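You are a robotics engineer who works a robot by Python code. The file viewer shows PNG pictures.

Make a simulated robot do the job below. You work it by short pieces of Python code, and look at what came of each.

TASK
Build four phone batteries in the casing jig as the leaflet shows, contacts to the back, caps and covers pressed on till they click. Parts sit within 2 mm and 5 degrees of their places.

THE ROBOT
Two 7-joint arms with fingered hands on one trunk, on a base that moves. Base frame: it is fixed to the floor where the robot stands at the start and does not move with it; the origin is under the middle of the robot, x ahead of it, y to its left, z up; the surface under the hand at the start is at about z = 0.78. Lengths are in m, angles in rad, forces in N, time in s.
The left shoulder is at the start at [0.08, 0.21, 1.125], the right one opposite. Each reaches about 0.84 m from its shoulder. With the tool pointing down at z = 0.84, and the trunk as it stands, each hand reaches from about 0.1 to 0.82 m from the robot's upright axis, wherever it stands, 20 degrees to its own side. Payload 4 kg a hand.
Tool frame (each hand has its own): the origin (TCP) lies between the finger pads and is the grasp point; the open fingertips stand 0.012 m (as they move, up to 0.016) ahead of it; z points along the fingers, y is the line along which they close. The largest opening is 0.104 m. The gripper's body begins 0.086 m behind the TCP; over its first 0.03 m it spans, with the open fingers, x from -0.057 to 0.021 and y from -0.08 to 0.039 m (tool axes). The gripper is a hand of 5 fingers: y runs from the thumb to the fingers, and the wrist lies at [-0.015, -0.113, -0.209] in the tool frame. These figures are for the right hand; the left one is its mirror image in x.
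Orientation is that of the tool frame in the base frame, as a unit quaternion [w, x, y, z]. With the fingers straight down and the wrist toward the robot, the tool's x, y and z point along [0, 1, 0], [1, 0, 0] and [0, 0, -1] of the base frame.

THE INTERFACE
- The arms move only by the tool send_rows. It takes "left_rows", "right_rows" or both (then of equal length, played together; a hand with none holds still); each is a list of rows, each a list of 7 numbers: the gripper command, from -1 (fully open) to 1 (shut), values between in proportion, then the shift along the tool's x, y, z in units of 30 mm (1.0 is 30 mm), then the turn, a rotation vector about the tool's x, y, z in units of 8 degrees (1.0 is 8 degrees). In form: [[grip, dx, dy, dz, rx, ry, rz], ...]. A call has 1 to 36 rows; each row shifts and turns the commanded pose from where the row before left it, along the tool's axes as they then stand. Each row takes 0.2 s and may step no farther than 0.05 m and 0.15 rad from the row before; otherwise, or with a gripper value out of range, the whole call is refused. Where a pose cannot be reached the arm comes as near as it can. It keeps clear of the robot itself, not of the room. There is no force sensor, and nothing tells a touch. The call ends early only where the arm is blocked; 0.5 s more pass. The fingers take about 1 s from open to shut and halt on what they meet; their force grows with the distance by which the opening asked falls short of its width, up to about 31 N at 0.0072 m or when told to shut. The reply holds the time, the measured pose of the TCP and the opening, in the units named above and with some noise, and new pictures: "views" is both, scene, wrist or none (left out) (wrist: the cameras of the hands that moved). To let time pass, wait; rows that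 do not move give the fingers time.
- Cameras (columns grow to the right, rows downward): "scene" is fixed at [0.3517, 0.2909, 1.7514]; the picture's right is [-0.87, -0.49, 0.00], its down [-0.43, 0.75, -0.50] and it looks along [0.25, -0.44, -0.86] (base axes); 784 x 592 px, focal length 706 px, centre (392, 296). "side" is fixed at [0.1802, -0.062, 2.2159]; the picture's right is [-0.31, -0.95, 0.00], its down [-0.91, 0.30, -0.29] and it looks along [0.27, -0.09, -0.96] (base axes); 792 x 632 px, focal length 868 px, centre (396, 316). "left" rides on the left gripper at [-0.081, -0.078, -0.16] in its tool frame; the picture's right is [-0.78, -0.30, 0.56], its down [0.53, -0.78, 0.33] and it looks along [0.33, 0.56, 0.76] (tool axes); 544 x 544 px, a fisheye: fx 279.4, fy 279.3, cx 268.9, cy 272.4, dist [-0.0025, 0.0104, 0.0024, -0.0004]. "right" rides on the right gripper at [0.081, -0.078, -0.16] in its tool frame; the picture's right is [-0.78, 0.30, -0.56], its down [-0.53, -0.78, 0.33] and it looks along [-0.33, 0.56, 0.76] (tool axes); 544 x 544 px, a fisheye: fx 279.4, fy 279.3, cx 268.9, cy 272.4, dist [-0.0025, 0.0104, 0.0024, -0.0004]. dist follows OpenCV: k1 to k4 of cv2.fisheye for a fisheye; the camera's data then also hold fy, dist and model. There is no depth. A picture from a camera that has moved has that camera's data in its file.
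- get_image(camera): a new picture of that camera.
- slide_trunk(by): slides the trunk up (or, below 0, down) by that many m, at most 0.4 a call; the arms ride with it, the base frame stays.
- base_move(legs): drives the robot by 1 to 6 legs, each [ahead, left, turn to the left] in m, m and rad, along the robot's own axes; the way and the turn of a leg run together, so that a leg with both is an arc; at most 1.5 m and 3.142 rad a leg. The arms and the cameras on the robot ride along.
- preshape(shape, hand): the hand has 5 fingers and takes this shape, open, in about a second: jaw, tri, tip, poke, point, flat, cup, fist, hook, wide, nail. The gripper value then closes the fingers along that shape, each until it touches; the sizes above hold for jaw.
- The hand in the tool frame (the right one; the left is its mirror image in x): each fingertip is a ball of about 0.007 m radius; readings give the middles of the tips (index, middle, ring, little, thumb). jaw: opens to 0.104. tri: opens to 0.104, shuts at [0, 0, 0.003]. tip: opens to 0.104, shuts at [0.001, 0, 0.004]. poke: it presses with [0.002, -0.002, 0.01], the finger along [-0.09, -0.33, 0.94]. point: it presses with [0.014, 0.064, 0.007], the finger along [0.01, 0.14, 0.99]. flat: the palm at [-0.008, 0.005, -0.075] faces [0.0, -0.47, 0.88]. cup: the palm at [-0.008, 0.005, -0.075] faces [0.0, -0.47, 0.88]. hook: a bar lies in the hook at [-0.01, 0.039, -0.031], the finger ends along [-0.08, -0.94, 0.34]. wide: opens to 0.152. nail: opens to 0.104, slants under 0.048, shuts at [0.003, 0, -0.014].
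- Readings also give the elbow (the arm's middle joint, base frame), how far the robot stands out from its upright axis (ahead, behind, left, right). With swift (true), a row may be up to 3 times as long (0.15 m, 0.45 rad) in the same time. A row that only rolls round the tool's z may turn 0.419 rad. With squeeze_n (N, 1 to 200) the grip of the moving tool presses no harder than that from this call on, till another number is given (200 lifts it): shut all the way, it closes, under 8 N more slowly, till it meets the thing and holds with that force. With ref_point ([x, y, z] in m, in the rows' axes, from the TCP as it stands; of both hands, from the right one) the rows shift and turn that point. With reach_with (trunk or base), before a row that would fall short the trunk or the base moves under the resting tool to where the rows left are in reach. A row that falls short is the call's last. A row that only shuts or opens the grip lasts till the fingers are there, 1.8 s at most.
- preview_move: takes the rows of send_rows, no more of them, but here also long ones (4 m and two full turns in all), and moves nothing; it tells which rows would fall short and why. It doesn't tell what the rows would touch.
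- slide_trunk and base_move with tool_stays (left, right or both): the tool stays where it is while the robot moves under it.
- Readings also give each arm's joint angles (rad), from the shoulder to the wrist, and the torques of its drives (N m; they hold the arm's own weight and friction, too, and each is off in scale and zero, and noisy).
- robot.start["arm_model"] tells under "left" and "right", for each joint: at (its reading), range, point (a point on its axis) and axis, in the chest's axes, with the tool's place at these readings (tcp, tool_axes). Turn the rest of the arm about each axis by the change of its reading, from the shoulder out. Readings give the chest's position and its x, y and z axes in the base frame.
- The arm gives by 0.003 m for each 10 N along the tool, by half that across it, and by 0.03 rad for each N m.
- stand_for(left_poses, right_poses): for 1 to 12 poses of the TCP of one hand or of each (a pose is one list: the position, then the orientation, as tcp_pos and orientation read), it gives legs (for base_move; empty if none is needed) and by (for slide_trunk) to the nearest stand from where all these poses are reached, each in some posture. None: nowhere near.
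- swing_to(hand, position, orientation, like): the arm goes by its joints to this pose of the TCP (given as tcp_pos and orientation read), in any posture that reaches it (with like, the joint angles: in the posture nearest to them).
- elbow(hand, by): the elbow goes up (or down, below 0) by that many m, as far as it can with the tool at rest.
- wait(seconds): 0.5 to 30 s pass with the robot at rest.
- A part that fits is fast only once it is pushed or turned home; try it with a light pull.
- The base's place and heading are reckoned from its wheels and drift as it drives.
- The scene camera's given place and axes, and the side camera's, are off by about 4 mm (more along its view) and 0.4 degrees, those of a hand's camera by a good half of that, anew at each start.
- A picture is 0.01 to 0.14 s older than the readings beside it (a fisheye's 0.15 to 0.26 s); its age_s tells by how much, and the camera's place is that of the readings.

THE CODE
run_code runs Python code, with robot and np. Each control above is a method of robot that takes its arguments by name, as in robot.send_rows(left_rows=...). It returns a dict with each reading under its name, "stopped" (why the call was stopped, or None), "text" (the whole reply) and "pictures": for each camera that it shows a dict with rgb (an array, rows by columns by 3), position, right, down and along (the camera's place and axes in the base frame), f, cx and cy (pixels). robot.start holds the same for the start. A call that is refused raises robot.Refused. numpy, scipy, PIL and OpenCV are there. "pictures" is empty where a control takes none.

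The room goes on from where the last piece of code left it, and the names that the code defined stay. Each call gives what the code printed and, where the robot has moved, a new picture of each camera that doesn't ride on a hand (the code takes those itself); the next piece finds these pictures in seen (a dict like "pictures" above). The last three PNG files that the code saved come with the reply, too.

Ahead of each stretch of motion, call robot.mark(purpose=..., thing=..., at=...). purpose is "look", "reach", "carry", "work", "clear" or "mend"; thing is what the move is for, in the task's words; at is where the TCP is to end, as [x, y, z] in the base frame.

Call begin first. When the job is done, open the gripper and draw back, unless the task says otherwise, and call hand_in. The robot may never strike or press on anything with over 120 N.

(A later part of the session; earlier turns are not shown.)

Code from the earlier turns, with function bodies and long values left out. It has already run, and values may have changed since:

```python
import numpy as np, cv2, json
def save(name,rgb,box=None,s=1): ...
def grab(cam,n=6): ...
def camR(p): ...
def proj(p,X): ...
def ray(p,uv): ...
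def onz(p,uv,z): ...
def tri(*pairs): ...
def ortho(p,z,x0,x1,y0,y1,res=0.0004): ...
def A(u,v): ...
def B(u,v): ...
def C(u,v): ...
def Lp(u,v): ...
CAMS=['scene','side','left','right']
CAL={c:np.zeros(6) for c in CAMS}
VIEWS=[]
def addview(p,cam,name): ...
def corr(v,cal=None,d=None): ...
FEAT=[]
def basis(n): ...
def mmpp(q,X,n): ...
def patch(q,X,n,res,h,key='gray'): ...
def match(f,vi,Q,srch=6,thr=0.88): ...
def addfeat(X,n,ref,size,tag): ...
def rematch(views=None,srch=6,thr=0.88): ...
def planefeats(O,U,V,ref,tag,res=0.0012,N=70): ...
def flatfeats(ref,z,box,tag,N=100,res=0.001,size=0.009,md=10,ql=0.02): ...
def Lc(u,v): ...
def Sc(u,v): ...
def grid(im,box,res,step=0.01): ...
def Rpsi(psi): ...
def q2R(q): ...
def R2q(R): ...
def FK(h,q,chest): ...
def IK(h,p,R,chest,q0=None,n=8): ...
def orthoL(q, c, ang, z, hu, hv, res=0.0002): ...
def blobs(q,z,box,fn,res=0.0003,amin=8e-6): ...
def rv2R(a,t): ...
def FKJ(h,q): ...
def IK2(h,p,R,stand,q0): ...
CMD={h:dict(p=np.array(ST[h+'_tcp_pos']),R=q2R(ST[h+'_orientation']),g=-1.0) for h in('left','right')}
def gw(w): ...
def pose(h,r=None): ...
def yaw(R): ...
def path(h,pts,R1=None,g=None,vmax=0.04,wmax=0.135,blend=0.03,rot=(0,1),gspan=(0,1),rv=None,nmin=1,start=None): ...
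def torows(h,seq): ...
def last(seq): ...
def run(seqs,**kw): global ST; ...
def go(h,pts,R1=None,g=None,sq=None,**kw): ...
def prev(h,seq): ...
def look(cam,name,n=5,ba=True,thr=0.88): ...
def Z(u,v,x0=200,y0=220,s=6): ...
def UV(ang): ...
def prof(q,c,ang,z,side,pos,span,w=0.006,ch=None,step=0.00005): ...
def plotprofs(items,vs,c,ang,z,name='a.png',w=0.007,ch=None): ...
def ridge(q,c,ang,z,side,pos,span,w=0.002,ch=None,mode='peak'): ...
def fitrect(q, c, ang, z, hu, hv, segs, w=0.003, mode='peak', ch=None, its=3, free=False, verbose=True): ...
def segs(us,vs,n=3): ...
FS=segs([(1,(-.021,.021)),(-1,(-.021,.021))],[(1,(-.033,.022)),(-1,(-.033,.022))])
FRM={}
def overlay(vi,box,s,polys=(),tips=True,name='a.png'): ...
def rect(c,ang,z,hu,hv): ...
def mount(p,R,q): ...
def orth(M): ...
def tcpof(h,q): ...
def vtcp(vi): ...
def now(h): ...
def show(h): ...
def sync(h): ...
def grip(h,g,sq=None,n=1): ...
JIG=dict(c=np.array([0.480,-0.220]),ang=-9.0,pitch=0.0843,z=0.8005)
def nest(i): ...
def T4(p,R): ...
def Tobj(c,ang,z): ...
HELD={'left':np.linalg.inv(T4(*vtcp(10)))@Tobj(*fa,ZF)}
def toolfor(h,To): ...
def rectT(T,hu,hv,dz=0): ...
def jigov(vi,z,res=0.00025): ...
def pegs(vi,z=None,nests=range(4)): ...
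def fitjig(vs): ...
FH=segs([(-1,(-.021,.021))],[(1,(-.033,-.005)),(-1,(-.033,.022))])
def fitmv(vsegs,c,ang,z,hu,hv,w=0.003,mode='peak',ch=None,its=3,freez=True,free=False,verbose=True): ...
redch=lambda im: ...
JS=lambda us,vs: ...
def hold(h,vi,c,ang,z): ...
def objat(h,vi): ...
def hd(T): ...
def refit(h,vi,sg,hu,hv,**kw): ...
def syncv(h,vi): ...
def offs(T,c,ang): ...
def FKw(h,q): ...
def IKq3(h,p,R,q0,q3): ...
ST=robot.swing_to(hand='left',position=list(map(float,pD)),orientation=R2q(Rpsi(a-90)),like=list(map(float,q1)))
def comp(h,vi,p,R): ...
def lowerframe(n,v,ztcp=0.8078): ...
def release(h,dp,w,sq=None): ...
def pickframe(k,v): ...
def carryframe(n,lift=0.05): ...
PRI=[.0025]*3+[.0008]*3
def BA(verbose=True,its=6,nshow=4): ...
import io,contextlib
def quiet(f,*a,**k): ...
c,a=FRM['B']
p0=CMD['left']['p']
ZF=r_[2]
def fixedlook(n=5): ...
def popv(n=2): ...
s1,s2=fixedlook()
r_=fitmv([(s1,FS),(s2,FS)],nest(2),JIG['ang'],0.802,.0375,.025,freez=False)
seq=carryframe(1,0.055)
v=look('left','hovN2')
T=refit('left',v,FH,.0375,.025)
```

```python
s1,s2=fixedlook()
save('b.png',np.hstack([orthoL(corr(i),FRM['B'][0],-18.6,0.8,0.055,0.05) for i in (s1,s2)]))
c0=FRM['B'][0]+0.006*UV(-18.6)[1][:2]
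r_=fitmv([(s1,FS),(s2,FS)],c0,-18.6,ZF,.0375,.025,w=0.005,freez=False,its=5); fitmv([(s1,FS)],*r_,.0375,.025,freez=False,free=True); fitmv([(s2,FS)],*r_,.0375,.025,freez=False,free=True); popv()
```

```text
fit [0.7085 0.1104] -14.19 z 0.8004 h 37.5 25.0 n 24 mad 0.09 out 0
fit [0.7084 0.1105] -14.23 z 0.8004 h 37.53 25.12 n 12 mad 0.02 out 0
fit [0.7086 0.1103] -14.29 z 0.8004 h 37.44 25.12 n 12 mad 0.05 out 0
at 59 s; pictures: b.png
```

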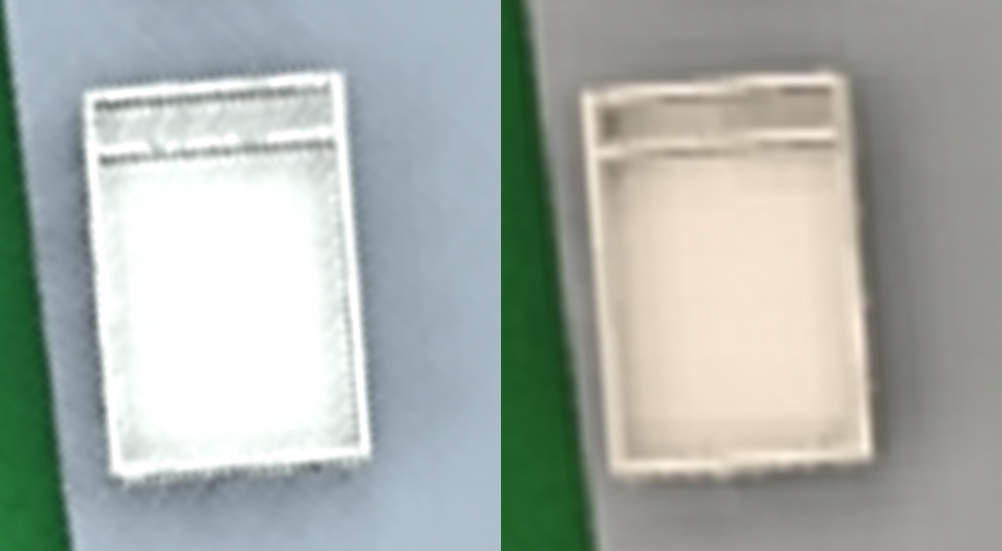

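```python
FRM['B']=r_[:2]; c,a=FRM['B']; p0=CMD['left']['p']
robot.mark(purpose="mend",thing="fourth frame, slipped back on its rest",at=[float(c[0]),float(c[1]),0.802])
seq=path('left',[p0+[0,0,0.05],np.r_[c,0.865],np.r_[c,0.82]],Rpsi(a-90),gw(0.066),blend=0.025,gspan=(.1,.7)); seq.append(seq[-1])
run({'left':seq})
v=look('left','preB2'); print(vtcp(v)[0]-CMD['left']['p'])
r_=fitmv([(v,FH)],c,a,ZF,.0375,.025,freez=False); FRM['B']=r_[:2]
def pickframe(k,v):
    c,a=FRM[k]; p,R=np.r_[c,ZF+0.0016],Rpsi(a-90); p=p-0.8*(vtcp(v)[0]-CMD['left']['p'])
    seq=path('left',[p],R,gw(0.064),vmax=0.012,rot=(0,.5)); seq+=[(p,R,gw(0.060)),(p,R,1.0)]
    run({'left':seq},squeeze_n=7)
    v=look('left','grip'+k); print(vtcp(v)[0],ST['left_fingertips'])
    hold('left',v,*fitmv([(v,FH)],c,a,ZF,.0375,.025,freez=False)); print(HELD['left'][:3].round(4))
    return v
v=pickframe('B',v)
overlay(v,(220,200,410,410),6,[rectT(objat('left',v),.0383,.0258)],tips=False)
```

```text
left t 62.6 p [0.7105 0.1111 0.8187] yaw -104.29 err mm [ 2.   0.6 -1.3] deg [-0.03 -0.12 -0.11] w 0.0644 stop None
26 preB2 110 0.09 [ 0.1  0.  -1.1  0.5  0.3 -0.4]
[ 0.00172271  0.00137167 -0.00141285]
fit [0.7085 0.1108] -14.15 z 0.8004 h 37.5 25.0 n 9 mad 0.03 out 0
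left t 65.1 p [0.708  0.11   0.8022] yaw -104.28 err mm [ 0.9  0.4 -1. ] deg [-0.01  0.03 -0.13] w 0.0472 stop None
27 gripB 93 0.09 [-1.  -1.6  0.6 -0.6  0.   0.5]
[0.70887752 0.10944592 0.80230272] [[-0.0077, 0.0308, 0.0043], [0.0079, 0.0303, 0.0035], [0.0248, -0.0059, -0.0591], [0.0356, -0.0076, -0.0656], [0.0, -0.0322, 0.0035]]
fit [0.7081 0.11  ] -13.91 z 0.8004 h 37.5 25.0 n 9 mad 0.09 out 0
[[ 1.     -0.0059  0.0014 -0.0009]
 [-0.0059 -1.      0.0002 -0.0004]
 [ 0.0014 -0.0002 -1.      0.0019]]
at 65 s; pictures: scene, side, a.png
```

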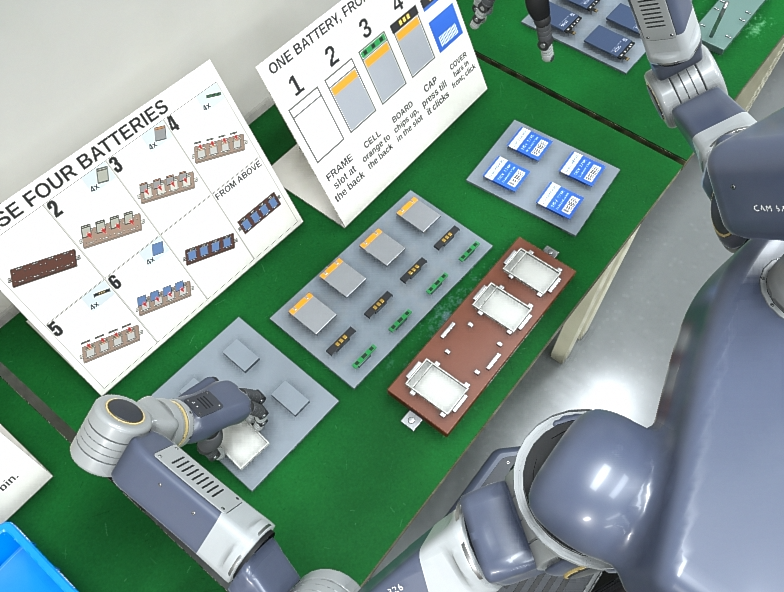

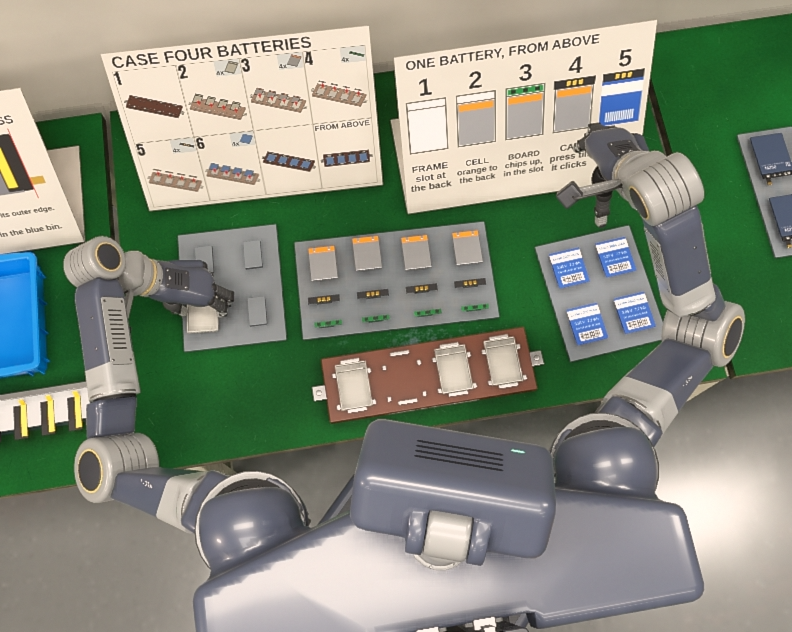

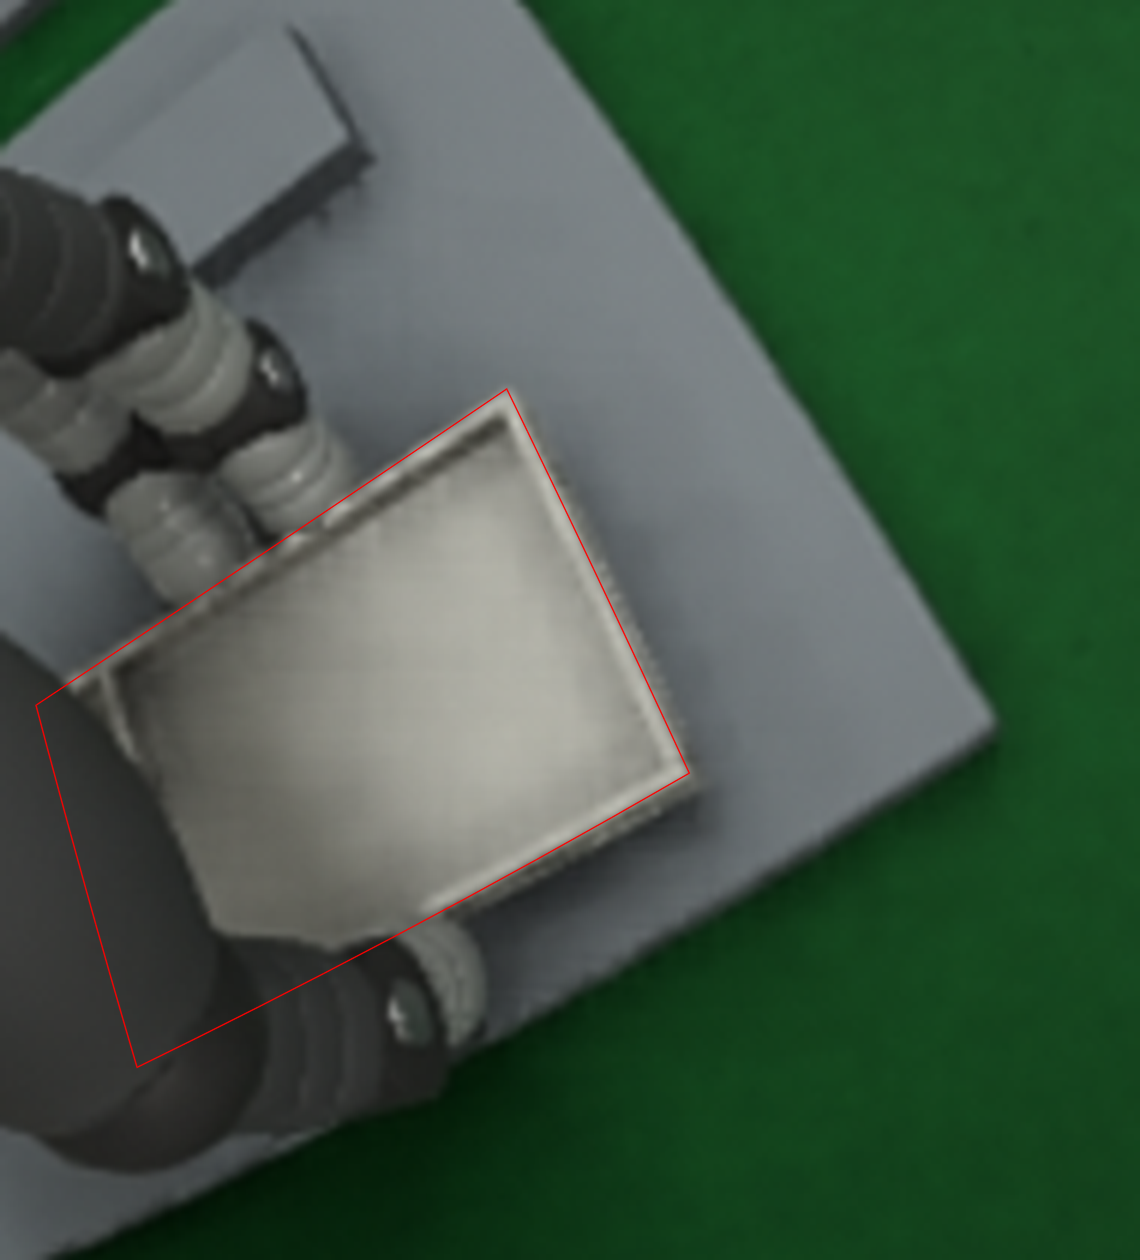

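```python
robot.mark(purpose="carry",thing="fourth frame to nest 2",at=[float(nest(1)[0]),float(nest(1)[1]),0.808])
p0=CMD['left']['p']; R0=CMD['left']['R']
run({'left':[(p0+[0,0,z],R0,1.0) for z in (0.005,0.014,0.025)]})
assert 0.045<ST['left_gripper_width']<0.052
p0=CMD['left']['p']; p,R=toolfor('left',Tobj(nest(1),JIG['ang'],0.8105))
seq=path('left',[p0+[-0.02,-0.025,0.025],p+[0,0,0.04],p],R,rot=(0,.9),blend=0.025); seq+=[seq[-1]]*2
run({'left':seq}); print(ST['left_joint angles'],ST['left_elbow'],ST['chest position'])
v=look('left','hovN2'); quiet(fitjig,[0,1,2,3,4,5,6,7,8,v]); T=refit('left',v,FH,.0375,.025); offs(T,nest(1),JIG['ang']); print(vtcp(v)[0],CMD['left']['p'])
overlay(v,(220,200,410,410),6,[rectT(T,.0383,.0258)],tips=False,name='b.png')
if 0.045<ST['left_gripper_width']<0.052 and np.linalg.norm(T[:2,3]-nest(1))<0.004: v=lowerframe(1,v,0.8088)
```

```text
left t 66.1 p [0.7077 0.1096 0.8285] yaw -104.22 err mm [ 0.6 -0.1  0.4] deg [-0.02 -0.1  -0.07] w 0.047 stop None
left t 69.8 p [ 0.4889 -0.1786  0.8095] yaw -99.56 err mm [ 1.1  1.9 -2.8] deg [ 0.14  0.07 -0.06] w 0.047 stop None
[0.693, 0.66, -1.442, 1.997, 1.035, -1.414, -0.489] [0.4328, 0.1884, 0.8871] [0.1812, -0.1189, 1.1245]
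28 hovN2 72 0.11 [-0.1  0.1  0.7  0.5 -1.8 -0.2]
fit [ 0.4871 -0.1788] -10.15 z 0.8081 h 37.5 25.0 n 9 mad 0.04 out 0
  shift in hand mm [0.53 0.15] deg -0.89
  off u,v mm -0.21 1.03 deg -0.99 z 0.8081 tilt [ 0.04 -0.15]
[ 0.48736427 -0.17949825  0.80997087] [ 0.48777226 -0.18047911  0.81237762]
left t 70.7 p [ 0.4883 -0.1822  0.8113] yaw -98.54 err mm [ 0.5 -0.7  0.1] deg [-0.09 -0.11 -0.02] w 0.047 stop None
29 inN2 70 0.1 [0.1 0.3 0.  1.4 1.3 0. ]
fit [ 0.4878 -0.1801] -9.19 z 0.8082 h 37.5 25.0 n 9 mad 0.03 out 0
  shift in hand mm [-0.08  0.02] deg -0.09
  off u,v mm 0.7 -0.12 deg -0.03 z 0.8082 tilt [-0.15  0.23]
[ 0.48815686 -0.1807929   0.81005819]
at 71 s; pictures: scene, side, b.png, a.png
```

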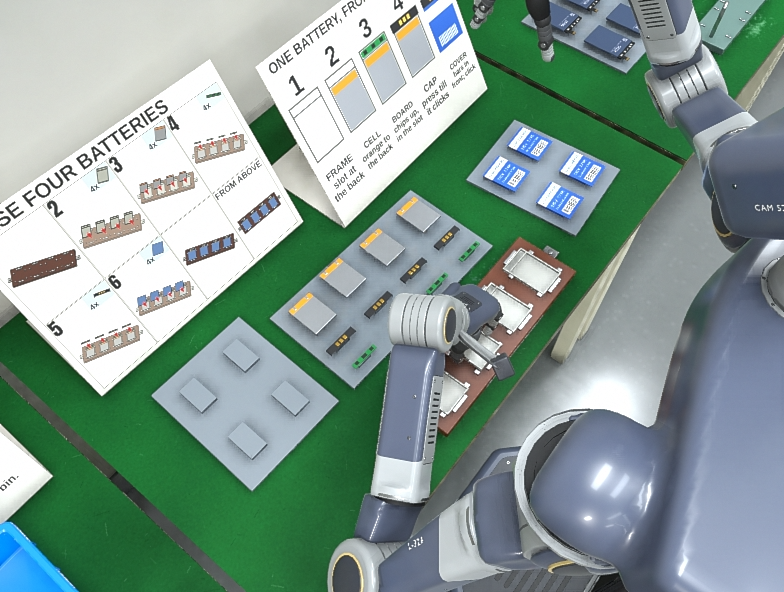

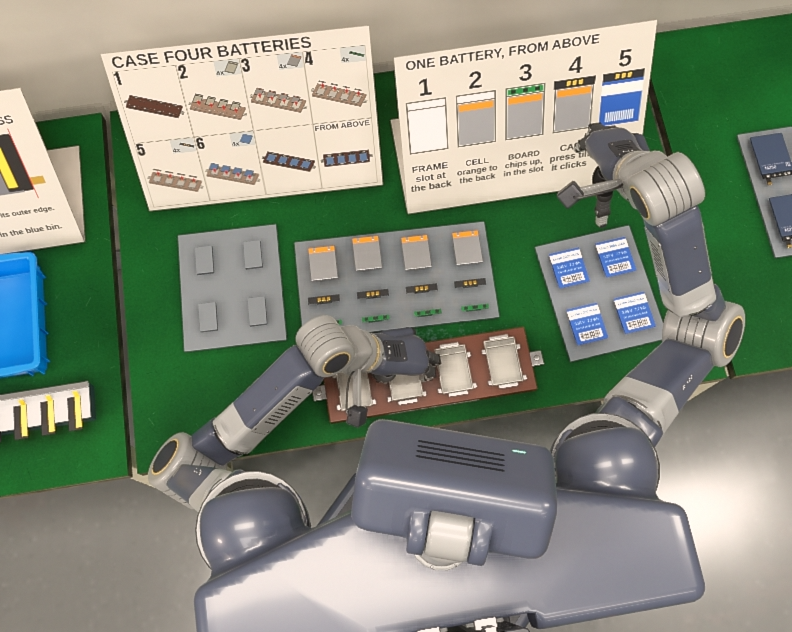

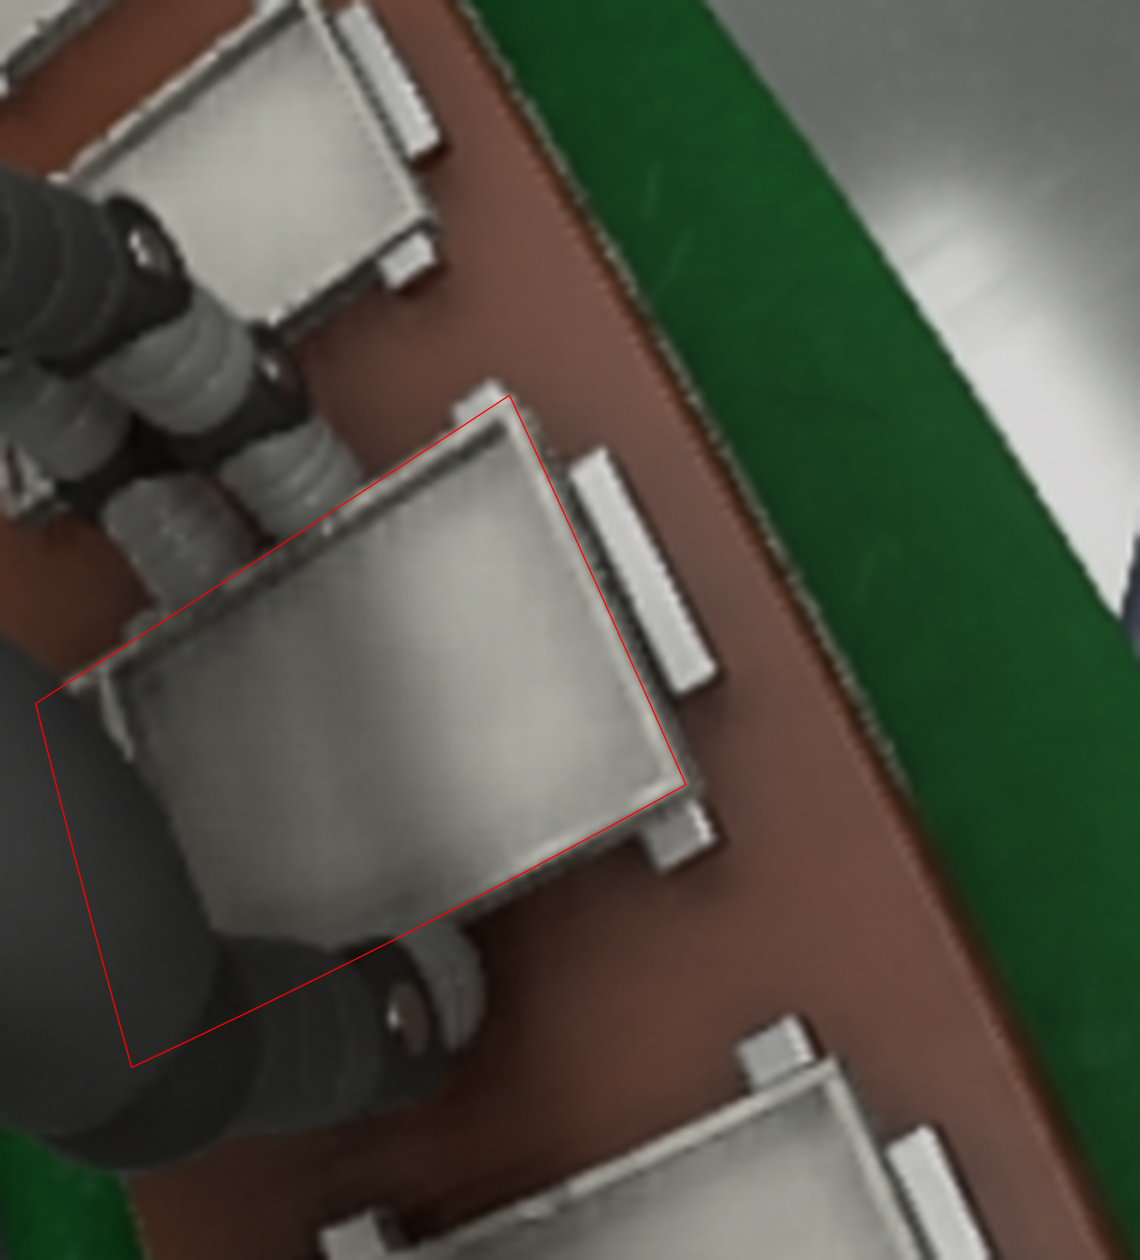

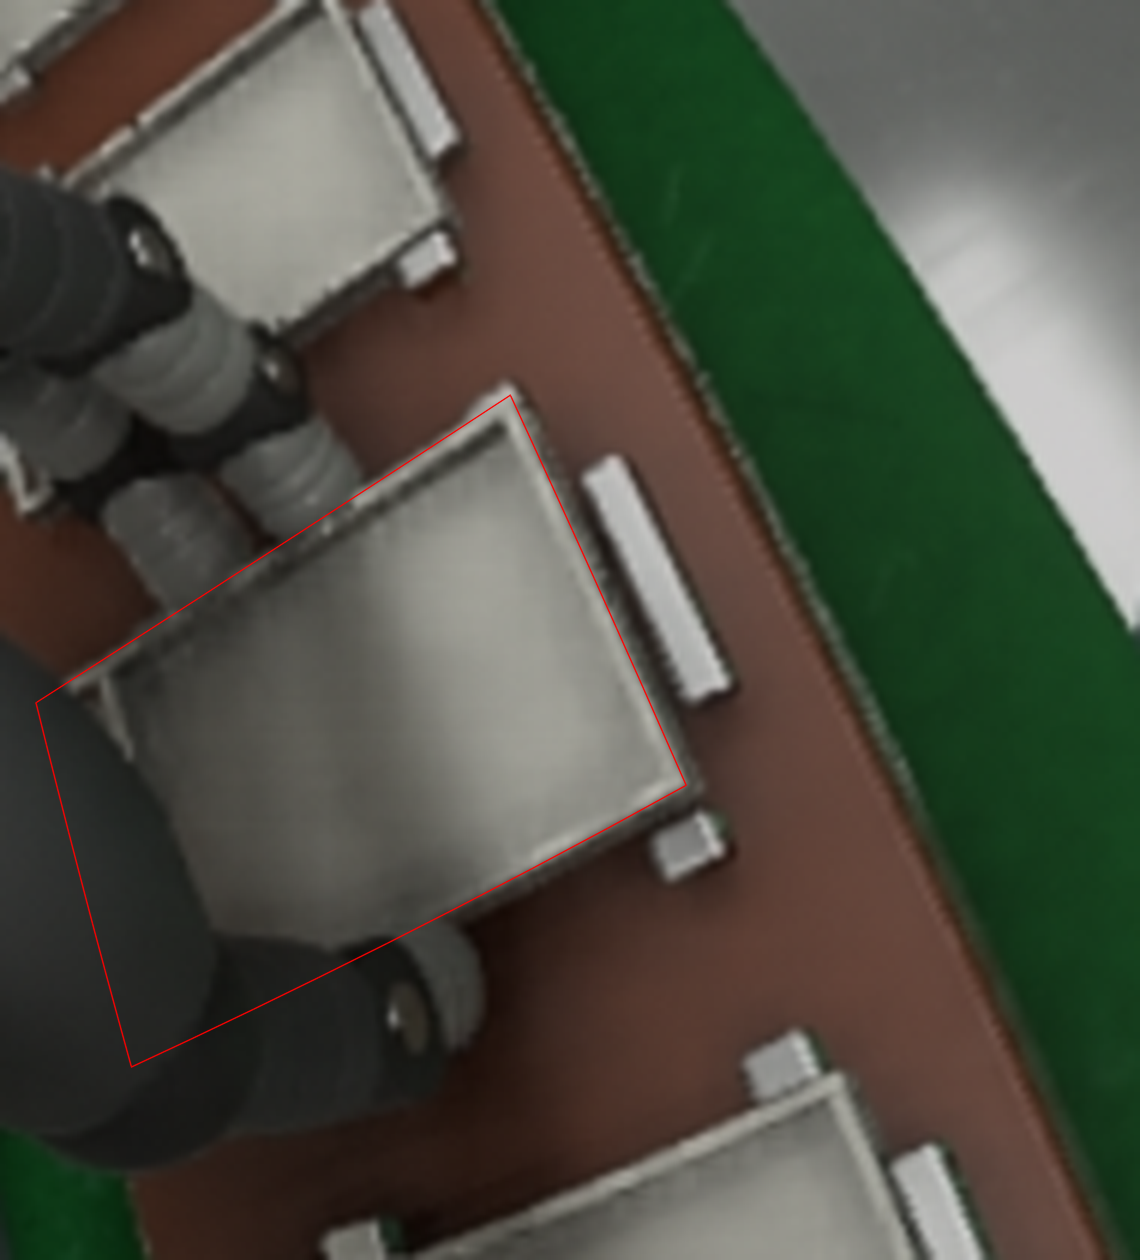

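```python
release('left',[-0.0008,0.0002,-0.0016],0.064)
CEL0=[(0.7265,-0.1100),(0.7200,-0.1885),(0.6955,-0.2705),(0.6755,-0.3575)]
p0=CMD['left']['p']; c=np.array(CEL0[0])
robot.mark(purpose="reach",thing="first cell",at=[float(c[0]),float(c[1]),0.80])
seq=path('left',[p0+[0,0,0.045],np.r_[c,0.86],np.r_[c,0.835]],Rpsi(-101.5),gw(0.060),blend=0.025,gspan=(.3,1)); seq.append(seq[-1])
run({'left':seq})
v=look('left','preCell1'); vC=v
s1,s2=fixedlook(); vr=look('right','r2')
quiet(fitjig,[0,1,2,3,4,5,6,7,8]); print(JIG)
FJ=[]
for n in range(4):
    r_=fitmv([(s1,FS),(s2,FS),(v,FS),(vr,FS)],nest(n),JIG['ang'],0.802,.0375,.025); offs(Tobj(*r_),nest(n),JIG['ang']); FJ.append(r_)
save('a.png',VIEWS[v]['rgb'],s=2); save('b.png',VIEWS[v]['rgb'],(220,120,480,400),5)
save('c.png',np.vstack([orthoL(corr(i),JIG['c'],JIG['ang'],0.802,0.055,0.18,0.00025) for i in (s1,s2,v)]))
```

```text
left t 72.8 p [ 0.4876 -0.1809  0.8088] yaw -98.59 err mm [ 0.6  0.4 -0.8] deg [-0.07 -0.05 -0.07] w 0.0646 stop None
left t 75.2 p [ 0.7255 -0.1073  0.8346] yaw -101.72 err mm [-1.   2.7 -0.4] deg [ 0.1   0.42 -0.22] w 0.061 stop None
30 preCell1 113 0.13 [-4.7 -6.2 -4.8 -1.9 -2.4 -3.2]
33 r2 141 0.07 [ 0.1  0.1 -0.3 -0.1  0.2 -0.9]
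{'c': array([ 0.48037315, -0.22187585]), 'ang': np.float64(-9.14282677836097), 'pitch': np.float64(0.08485770528197137), 'z': np.float64(0.8002029530073058)}
fit [ 0.5006 -0.0962] -8.91 z 0.8018 h 37.5 25.0 n 35 mad 0.11 out 3
  off u,v mm -0.02 -0.01 deg 0.24 z 0.8018 tilt [0. 0.]
fit [ 0.4876 -0.1802] -9.07 z 0.8019 h 37.5 25.0 n 36 mad 0.14 out 2
  off u,v mm 0.49 -0.09 deg 0.08 z 0.8019 tilt [0. 0.]
fit [ 0.4741 -0.2636] -8.77 z 0.8019 h 37.5 25.0 n 40 mad 0.16 out 1
  off u,v mm 0.44 0.22 deg 0.37 z 0.8019 tilt [0. 0.]
fit [ 0.4608 -0.3473] -9.08 z 0.8019 h 37.5 25.0 n 48 mad 0.19 out 5
  off u,v mm 0.59 0.38 deg 0.06 z 0.8019 tilt [0. 0.]
at 75 s; pictures: scene, side, a.png, b.png, c.png
```

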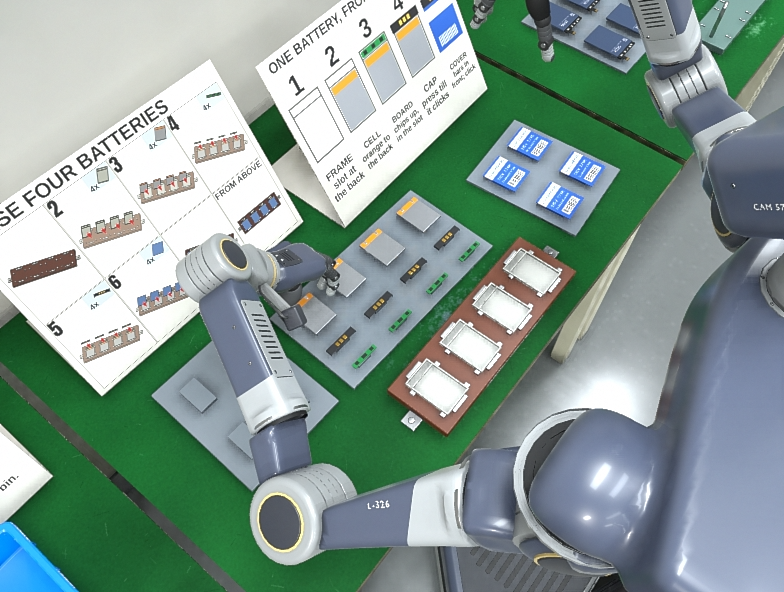

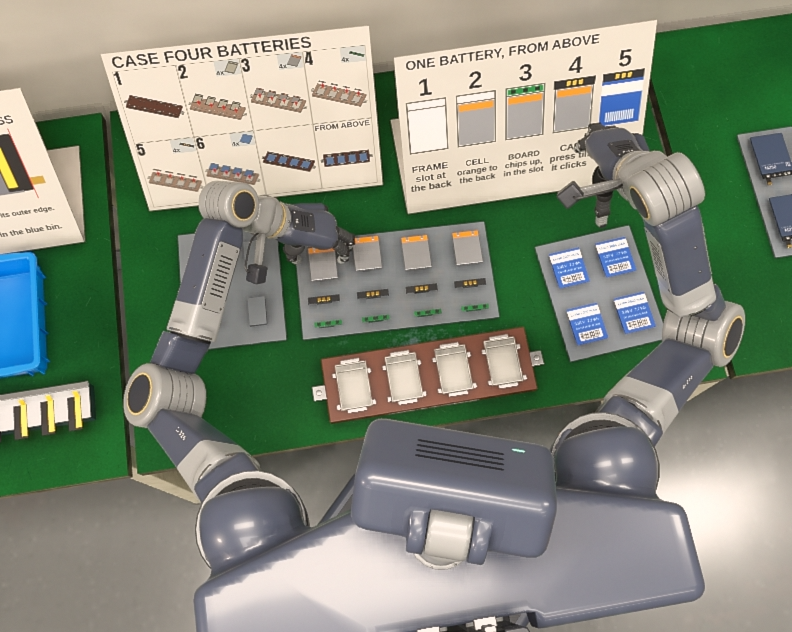

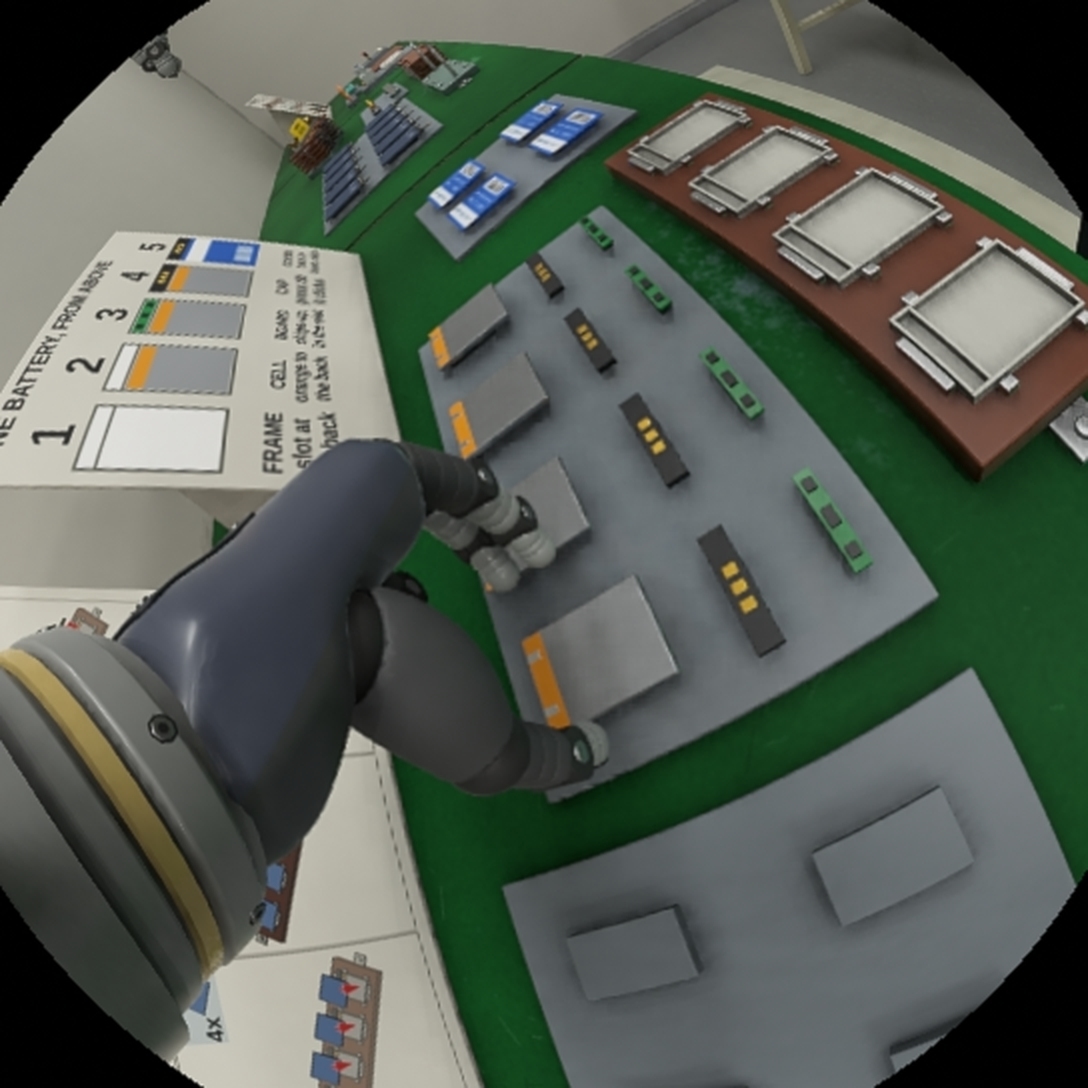

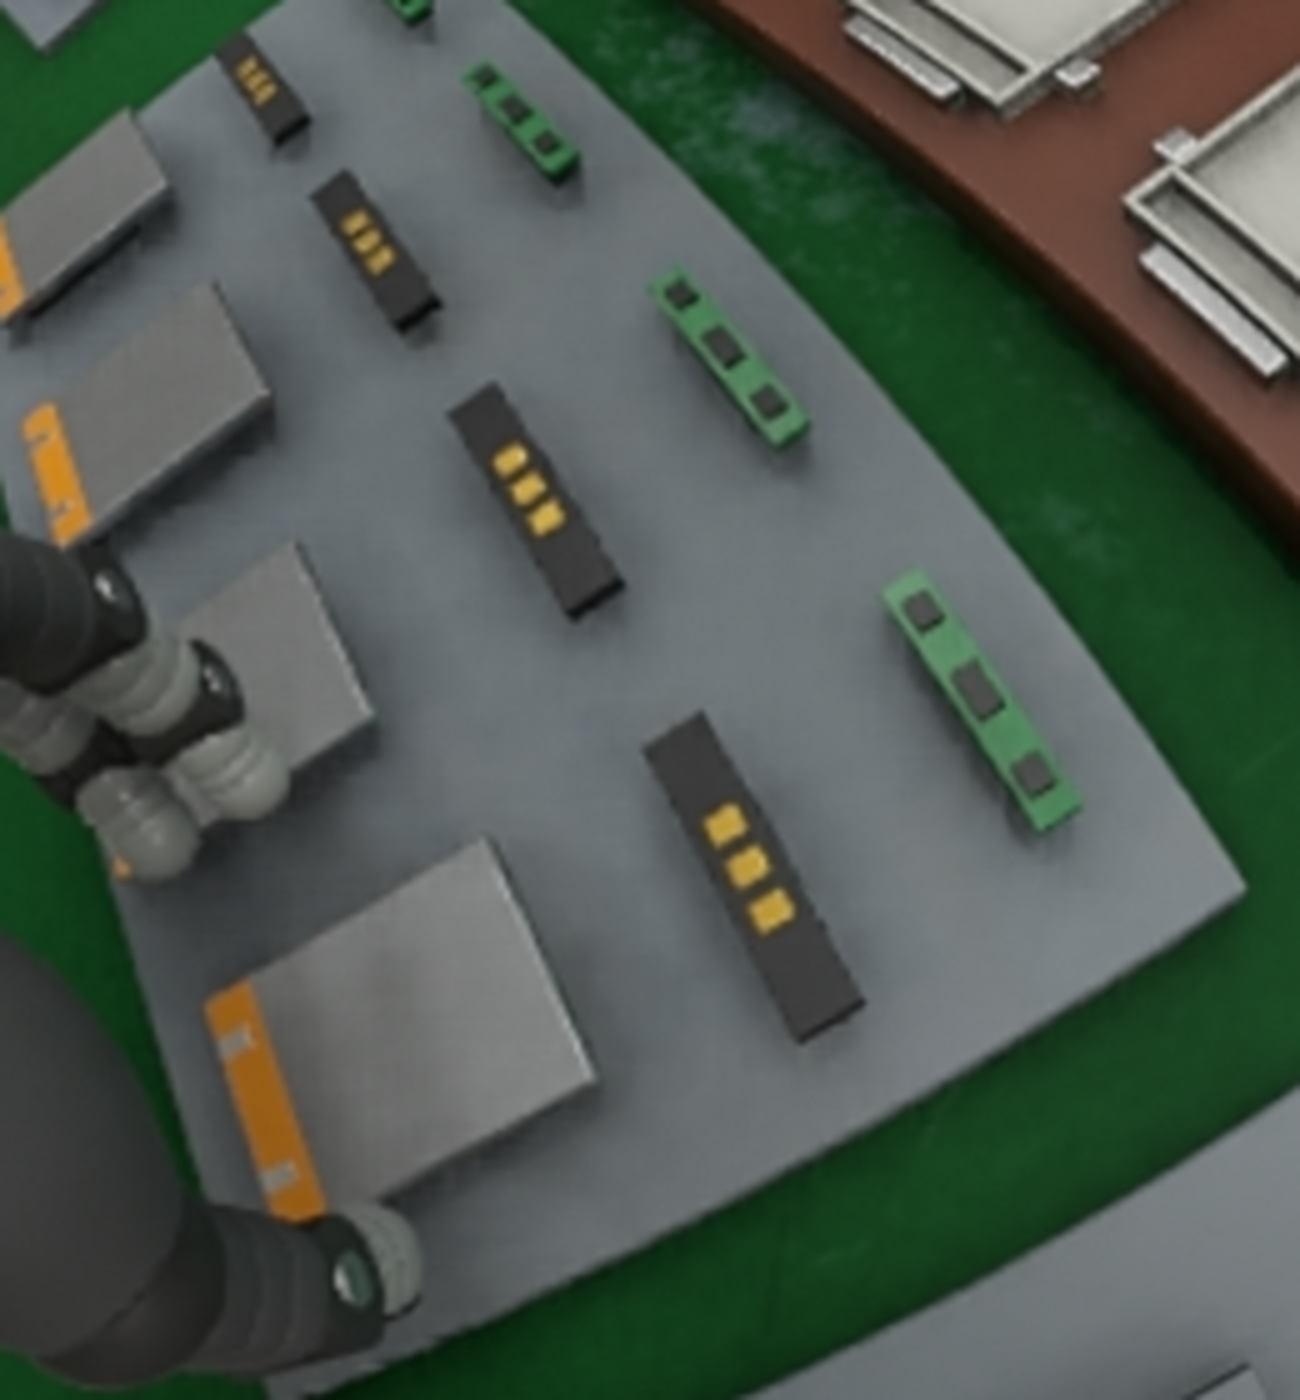

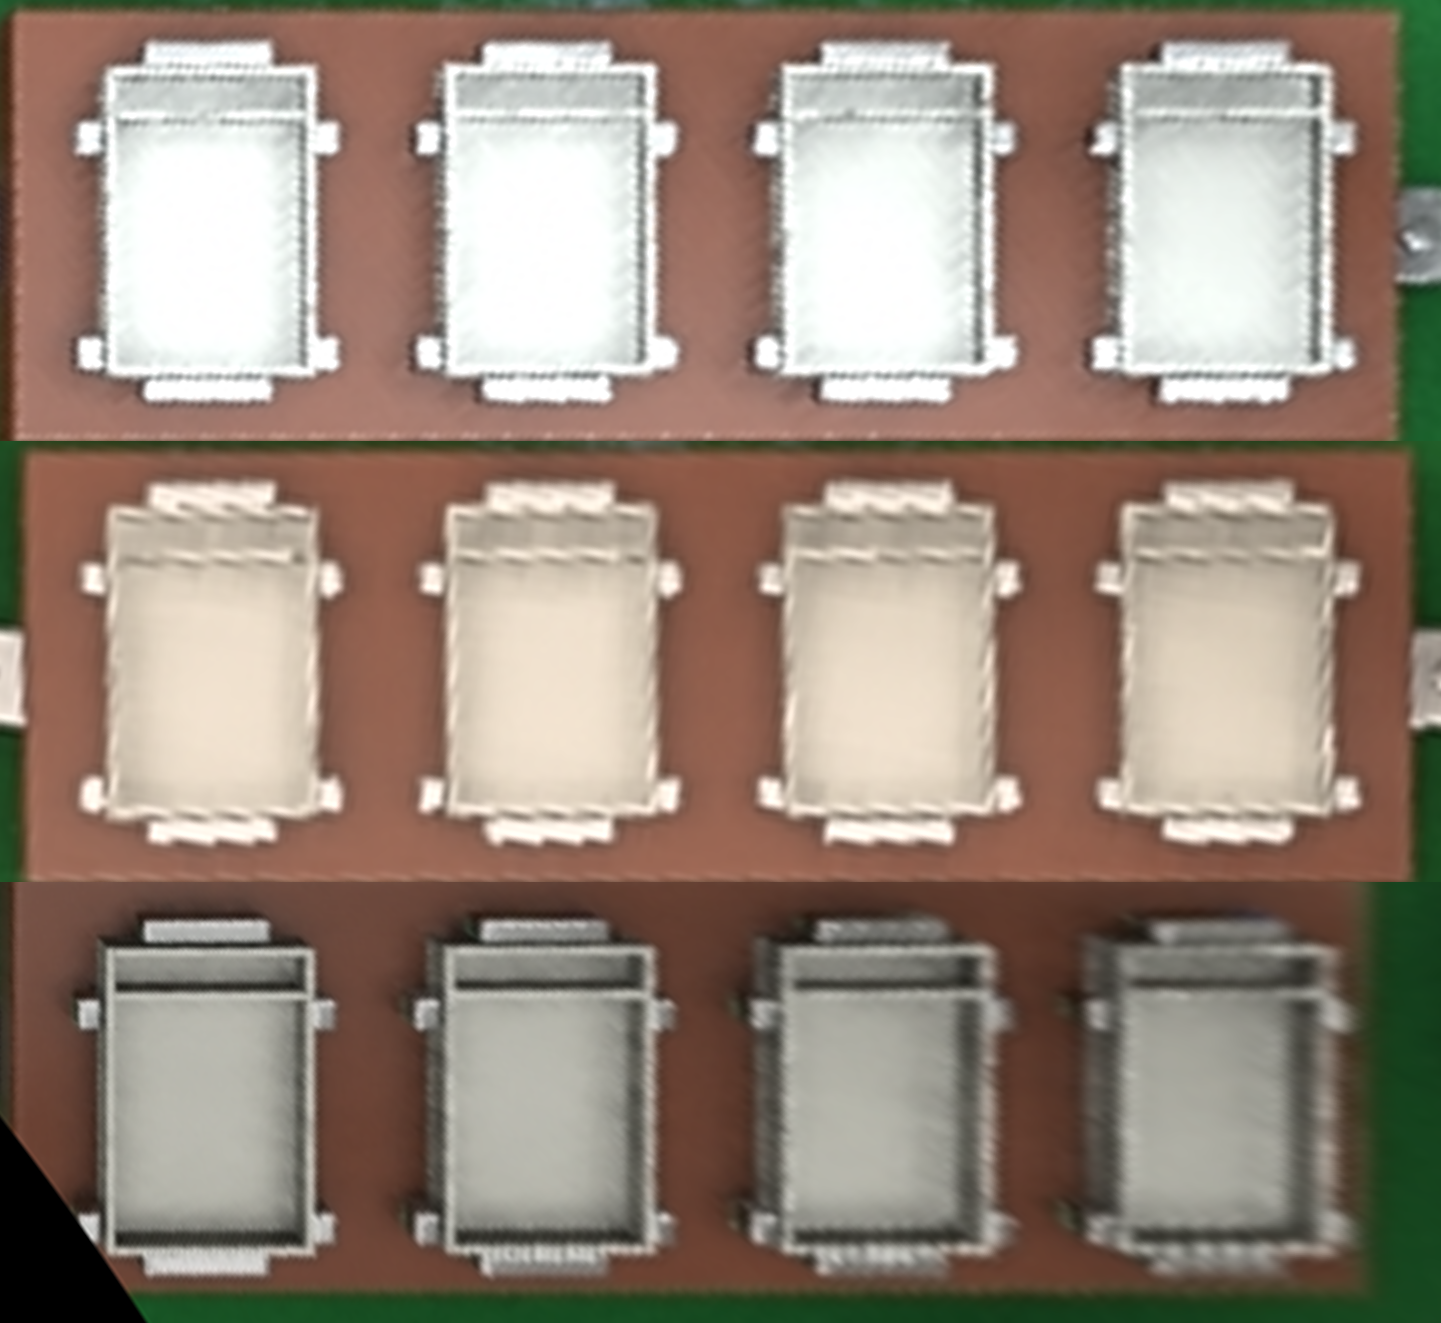

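```python
g=grab('left',5); print(g['position'],VIEWS[30]['position'],np.abs(g['rgb'].astype(float)-VIEWS[30]['rgb']).max(),g['age_s'])
v=look('left','preCell1b'); print(vtcp(v)[0],vtcp(30)[0],CMD['left']['p'])
def strip(vs,c,ang,z,hu,hv,res,name,cols=None):
    ims=[orthoL(corr(i),c,ang,z,hu,hv,res) for i in vs]; cols=cols or len(ims)
    while len(ims)%cols: ims.append(ims[0]*0)
    save(name,np.vstack([np.hstack(ims[i:i+cols]) for i in range(0,len(ims),cols)]))
strip([v,8,6,3,4,2],CEL0[0],-11.5,0.798,0.04,0.033,0.00013,'a.png',3)
strip([v,8,6,3,4,2,27,23],(0.6385,-0.0875),-11.5,0.796,0.034,0.035,0.00018,'b.png',4)
```

```text
[ 0.6629 -0.0151  0.9952] [ 0.6629 -0.0151  0.9952] 9.0 0.229
34 preCell1b 111 0.11 [-4.3 -5.9 -4.7 -1.8 -2.2 -3. ]
[ 0.7257711  -0.10752542  0.83894221] [ 0.72577156 -0.10751465  0.83895239] [ 0.7265 -0.11    0.835 ]
at 75 s; pictures: a.png, b.png
```

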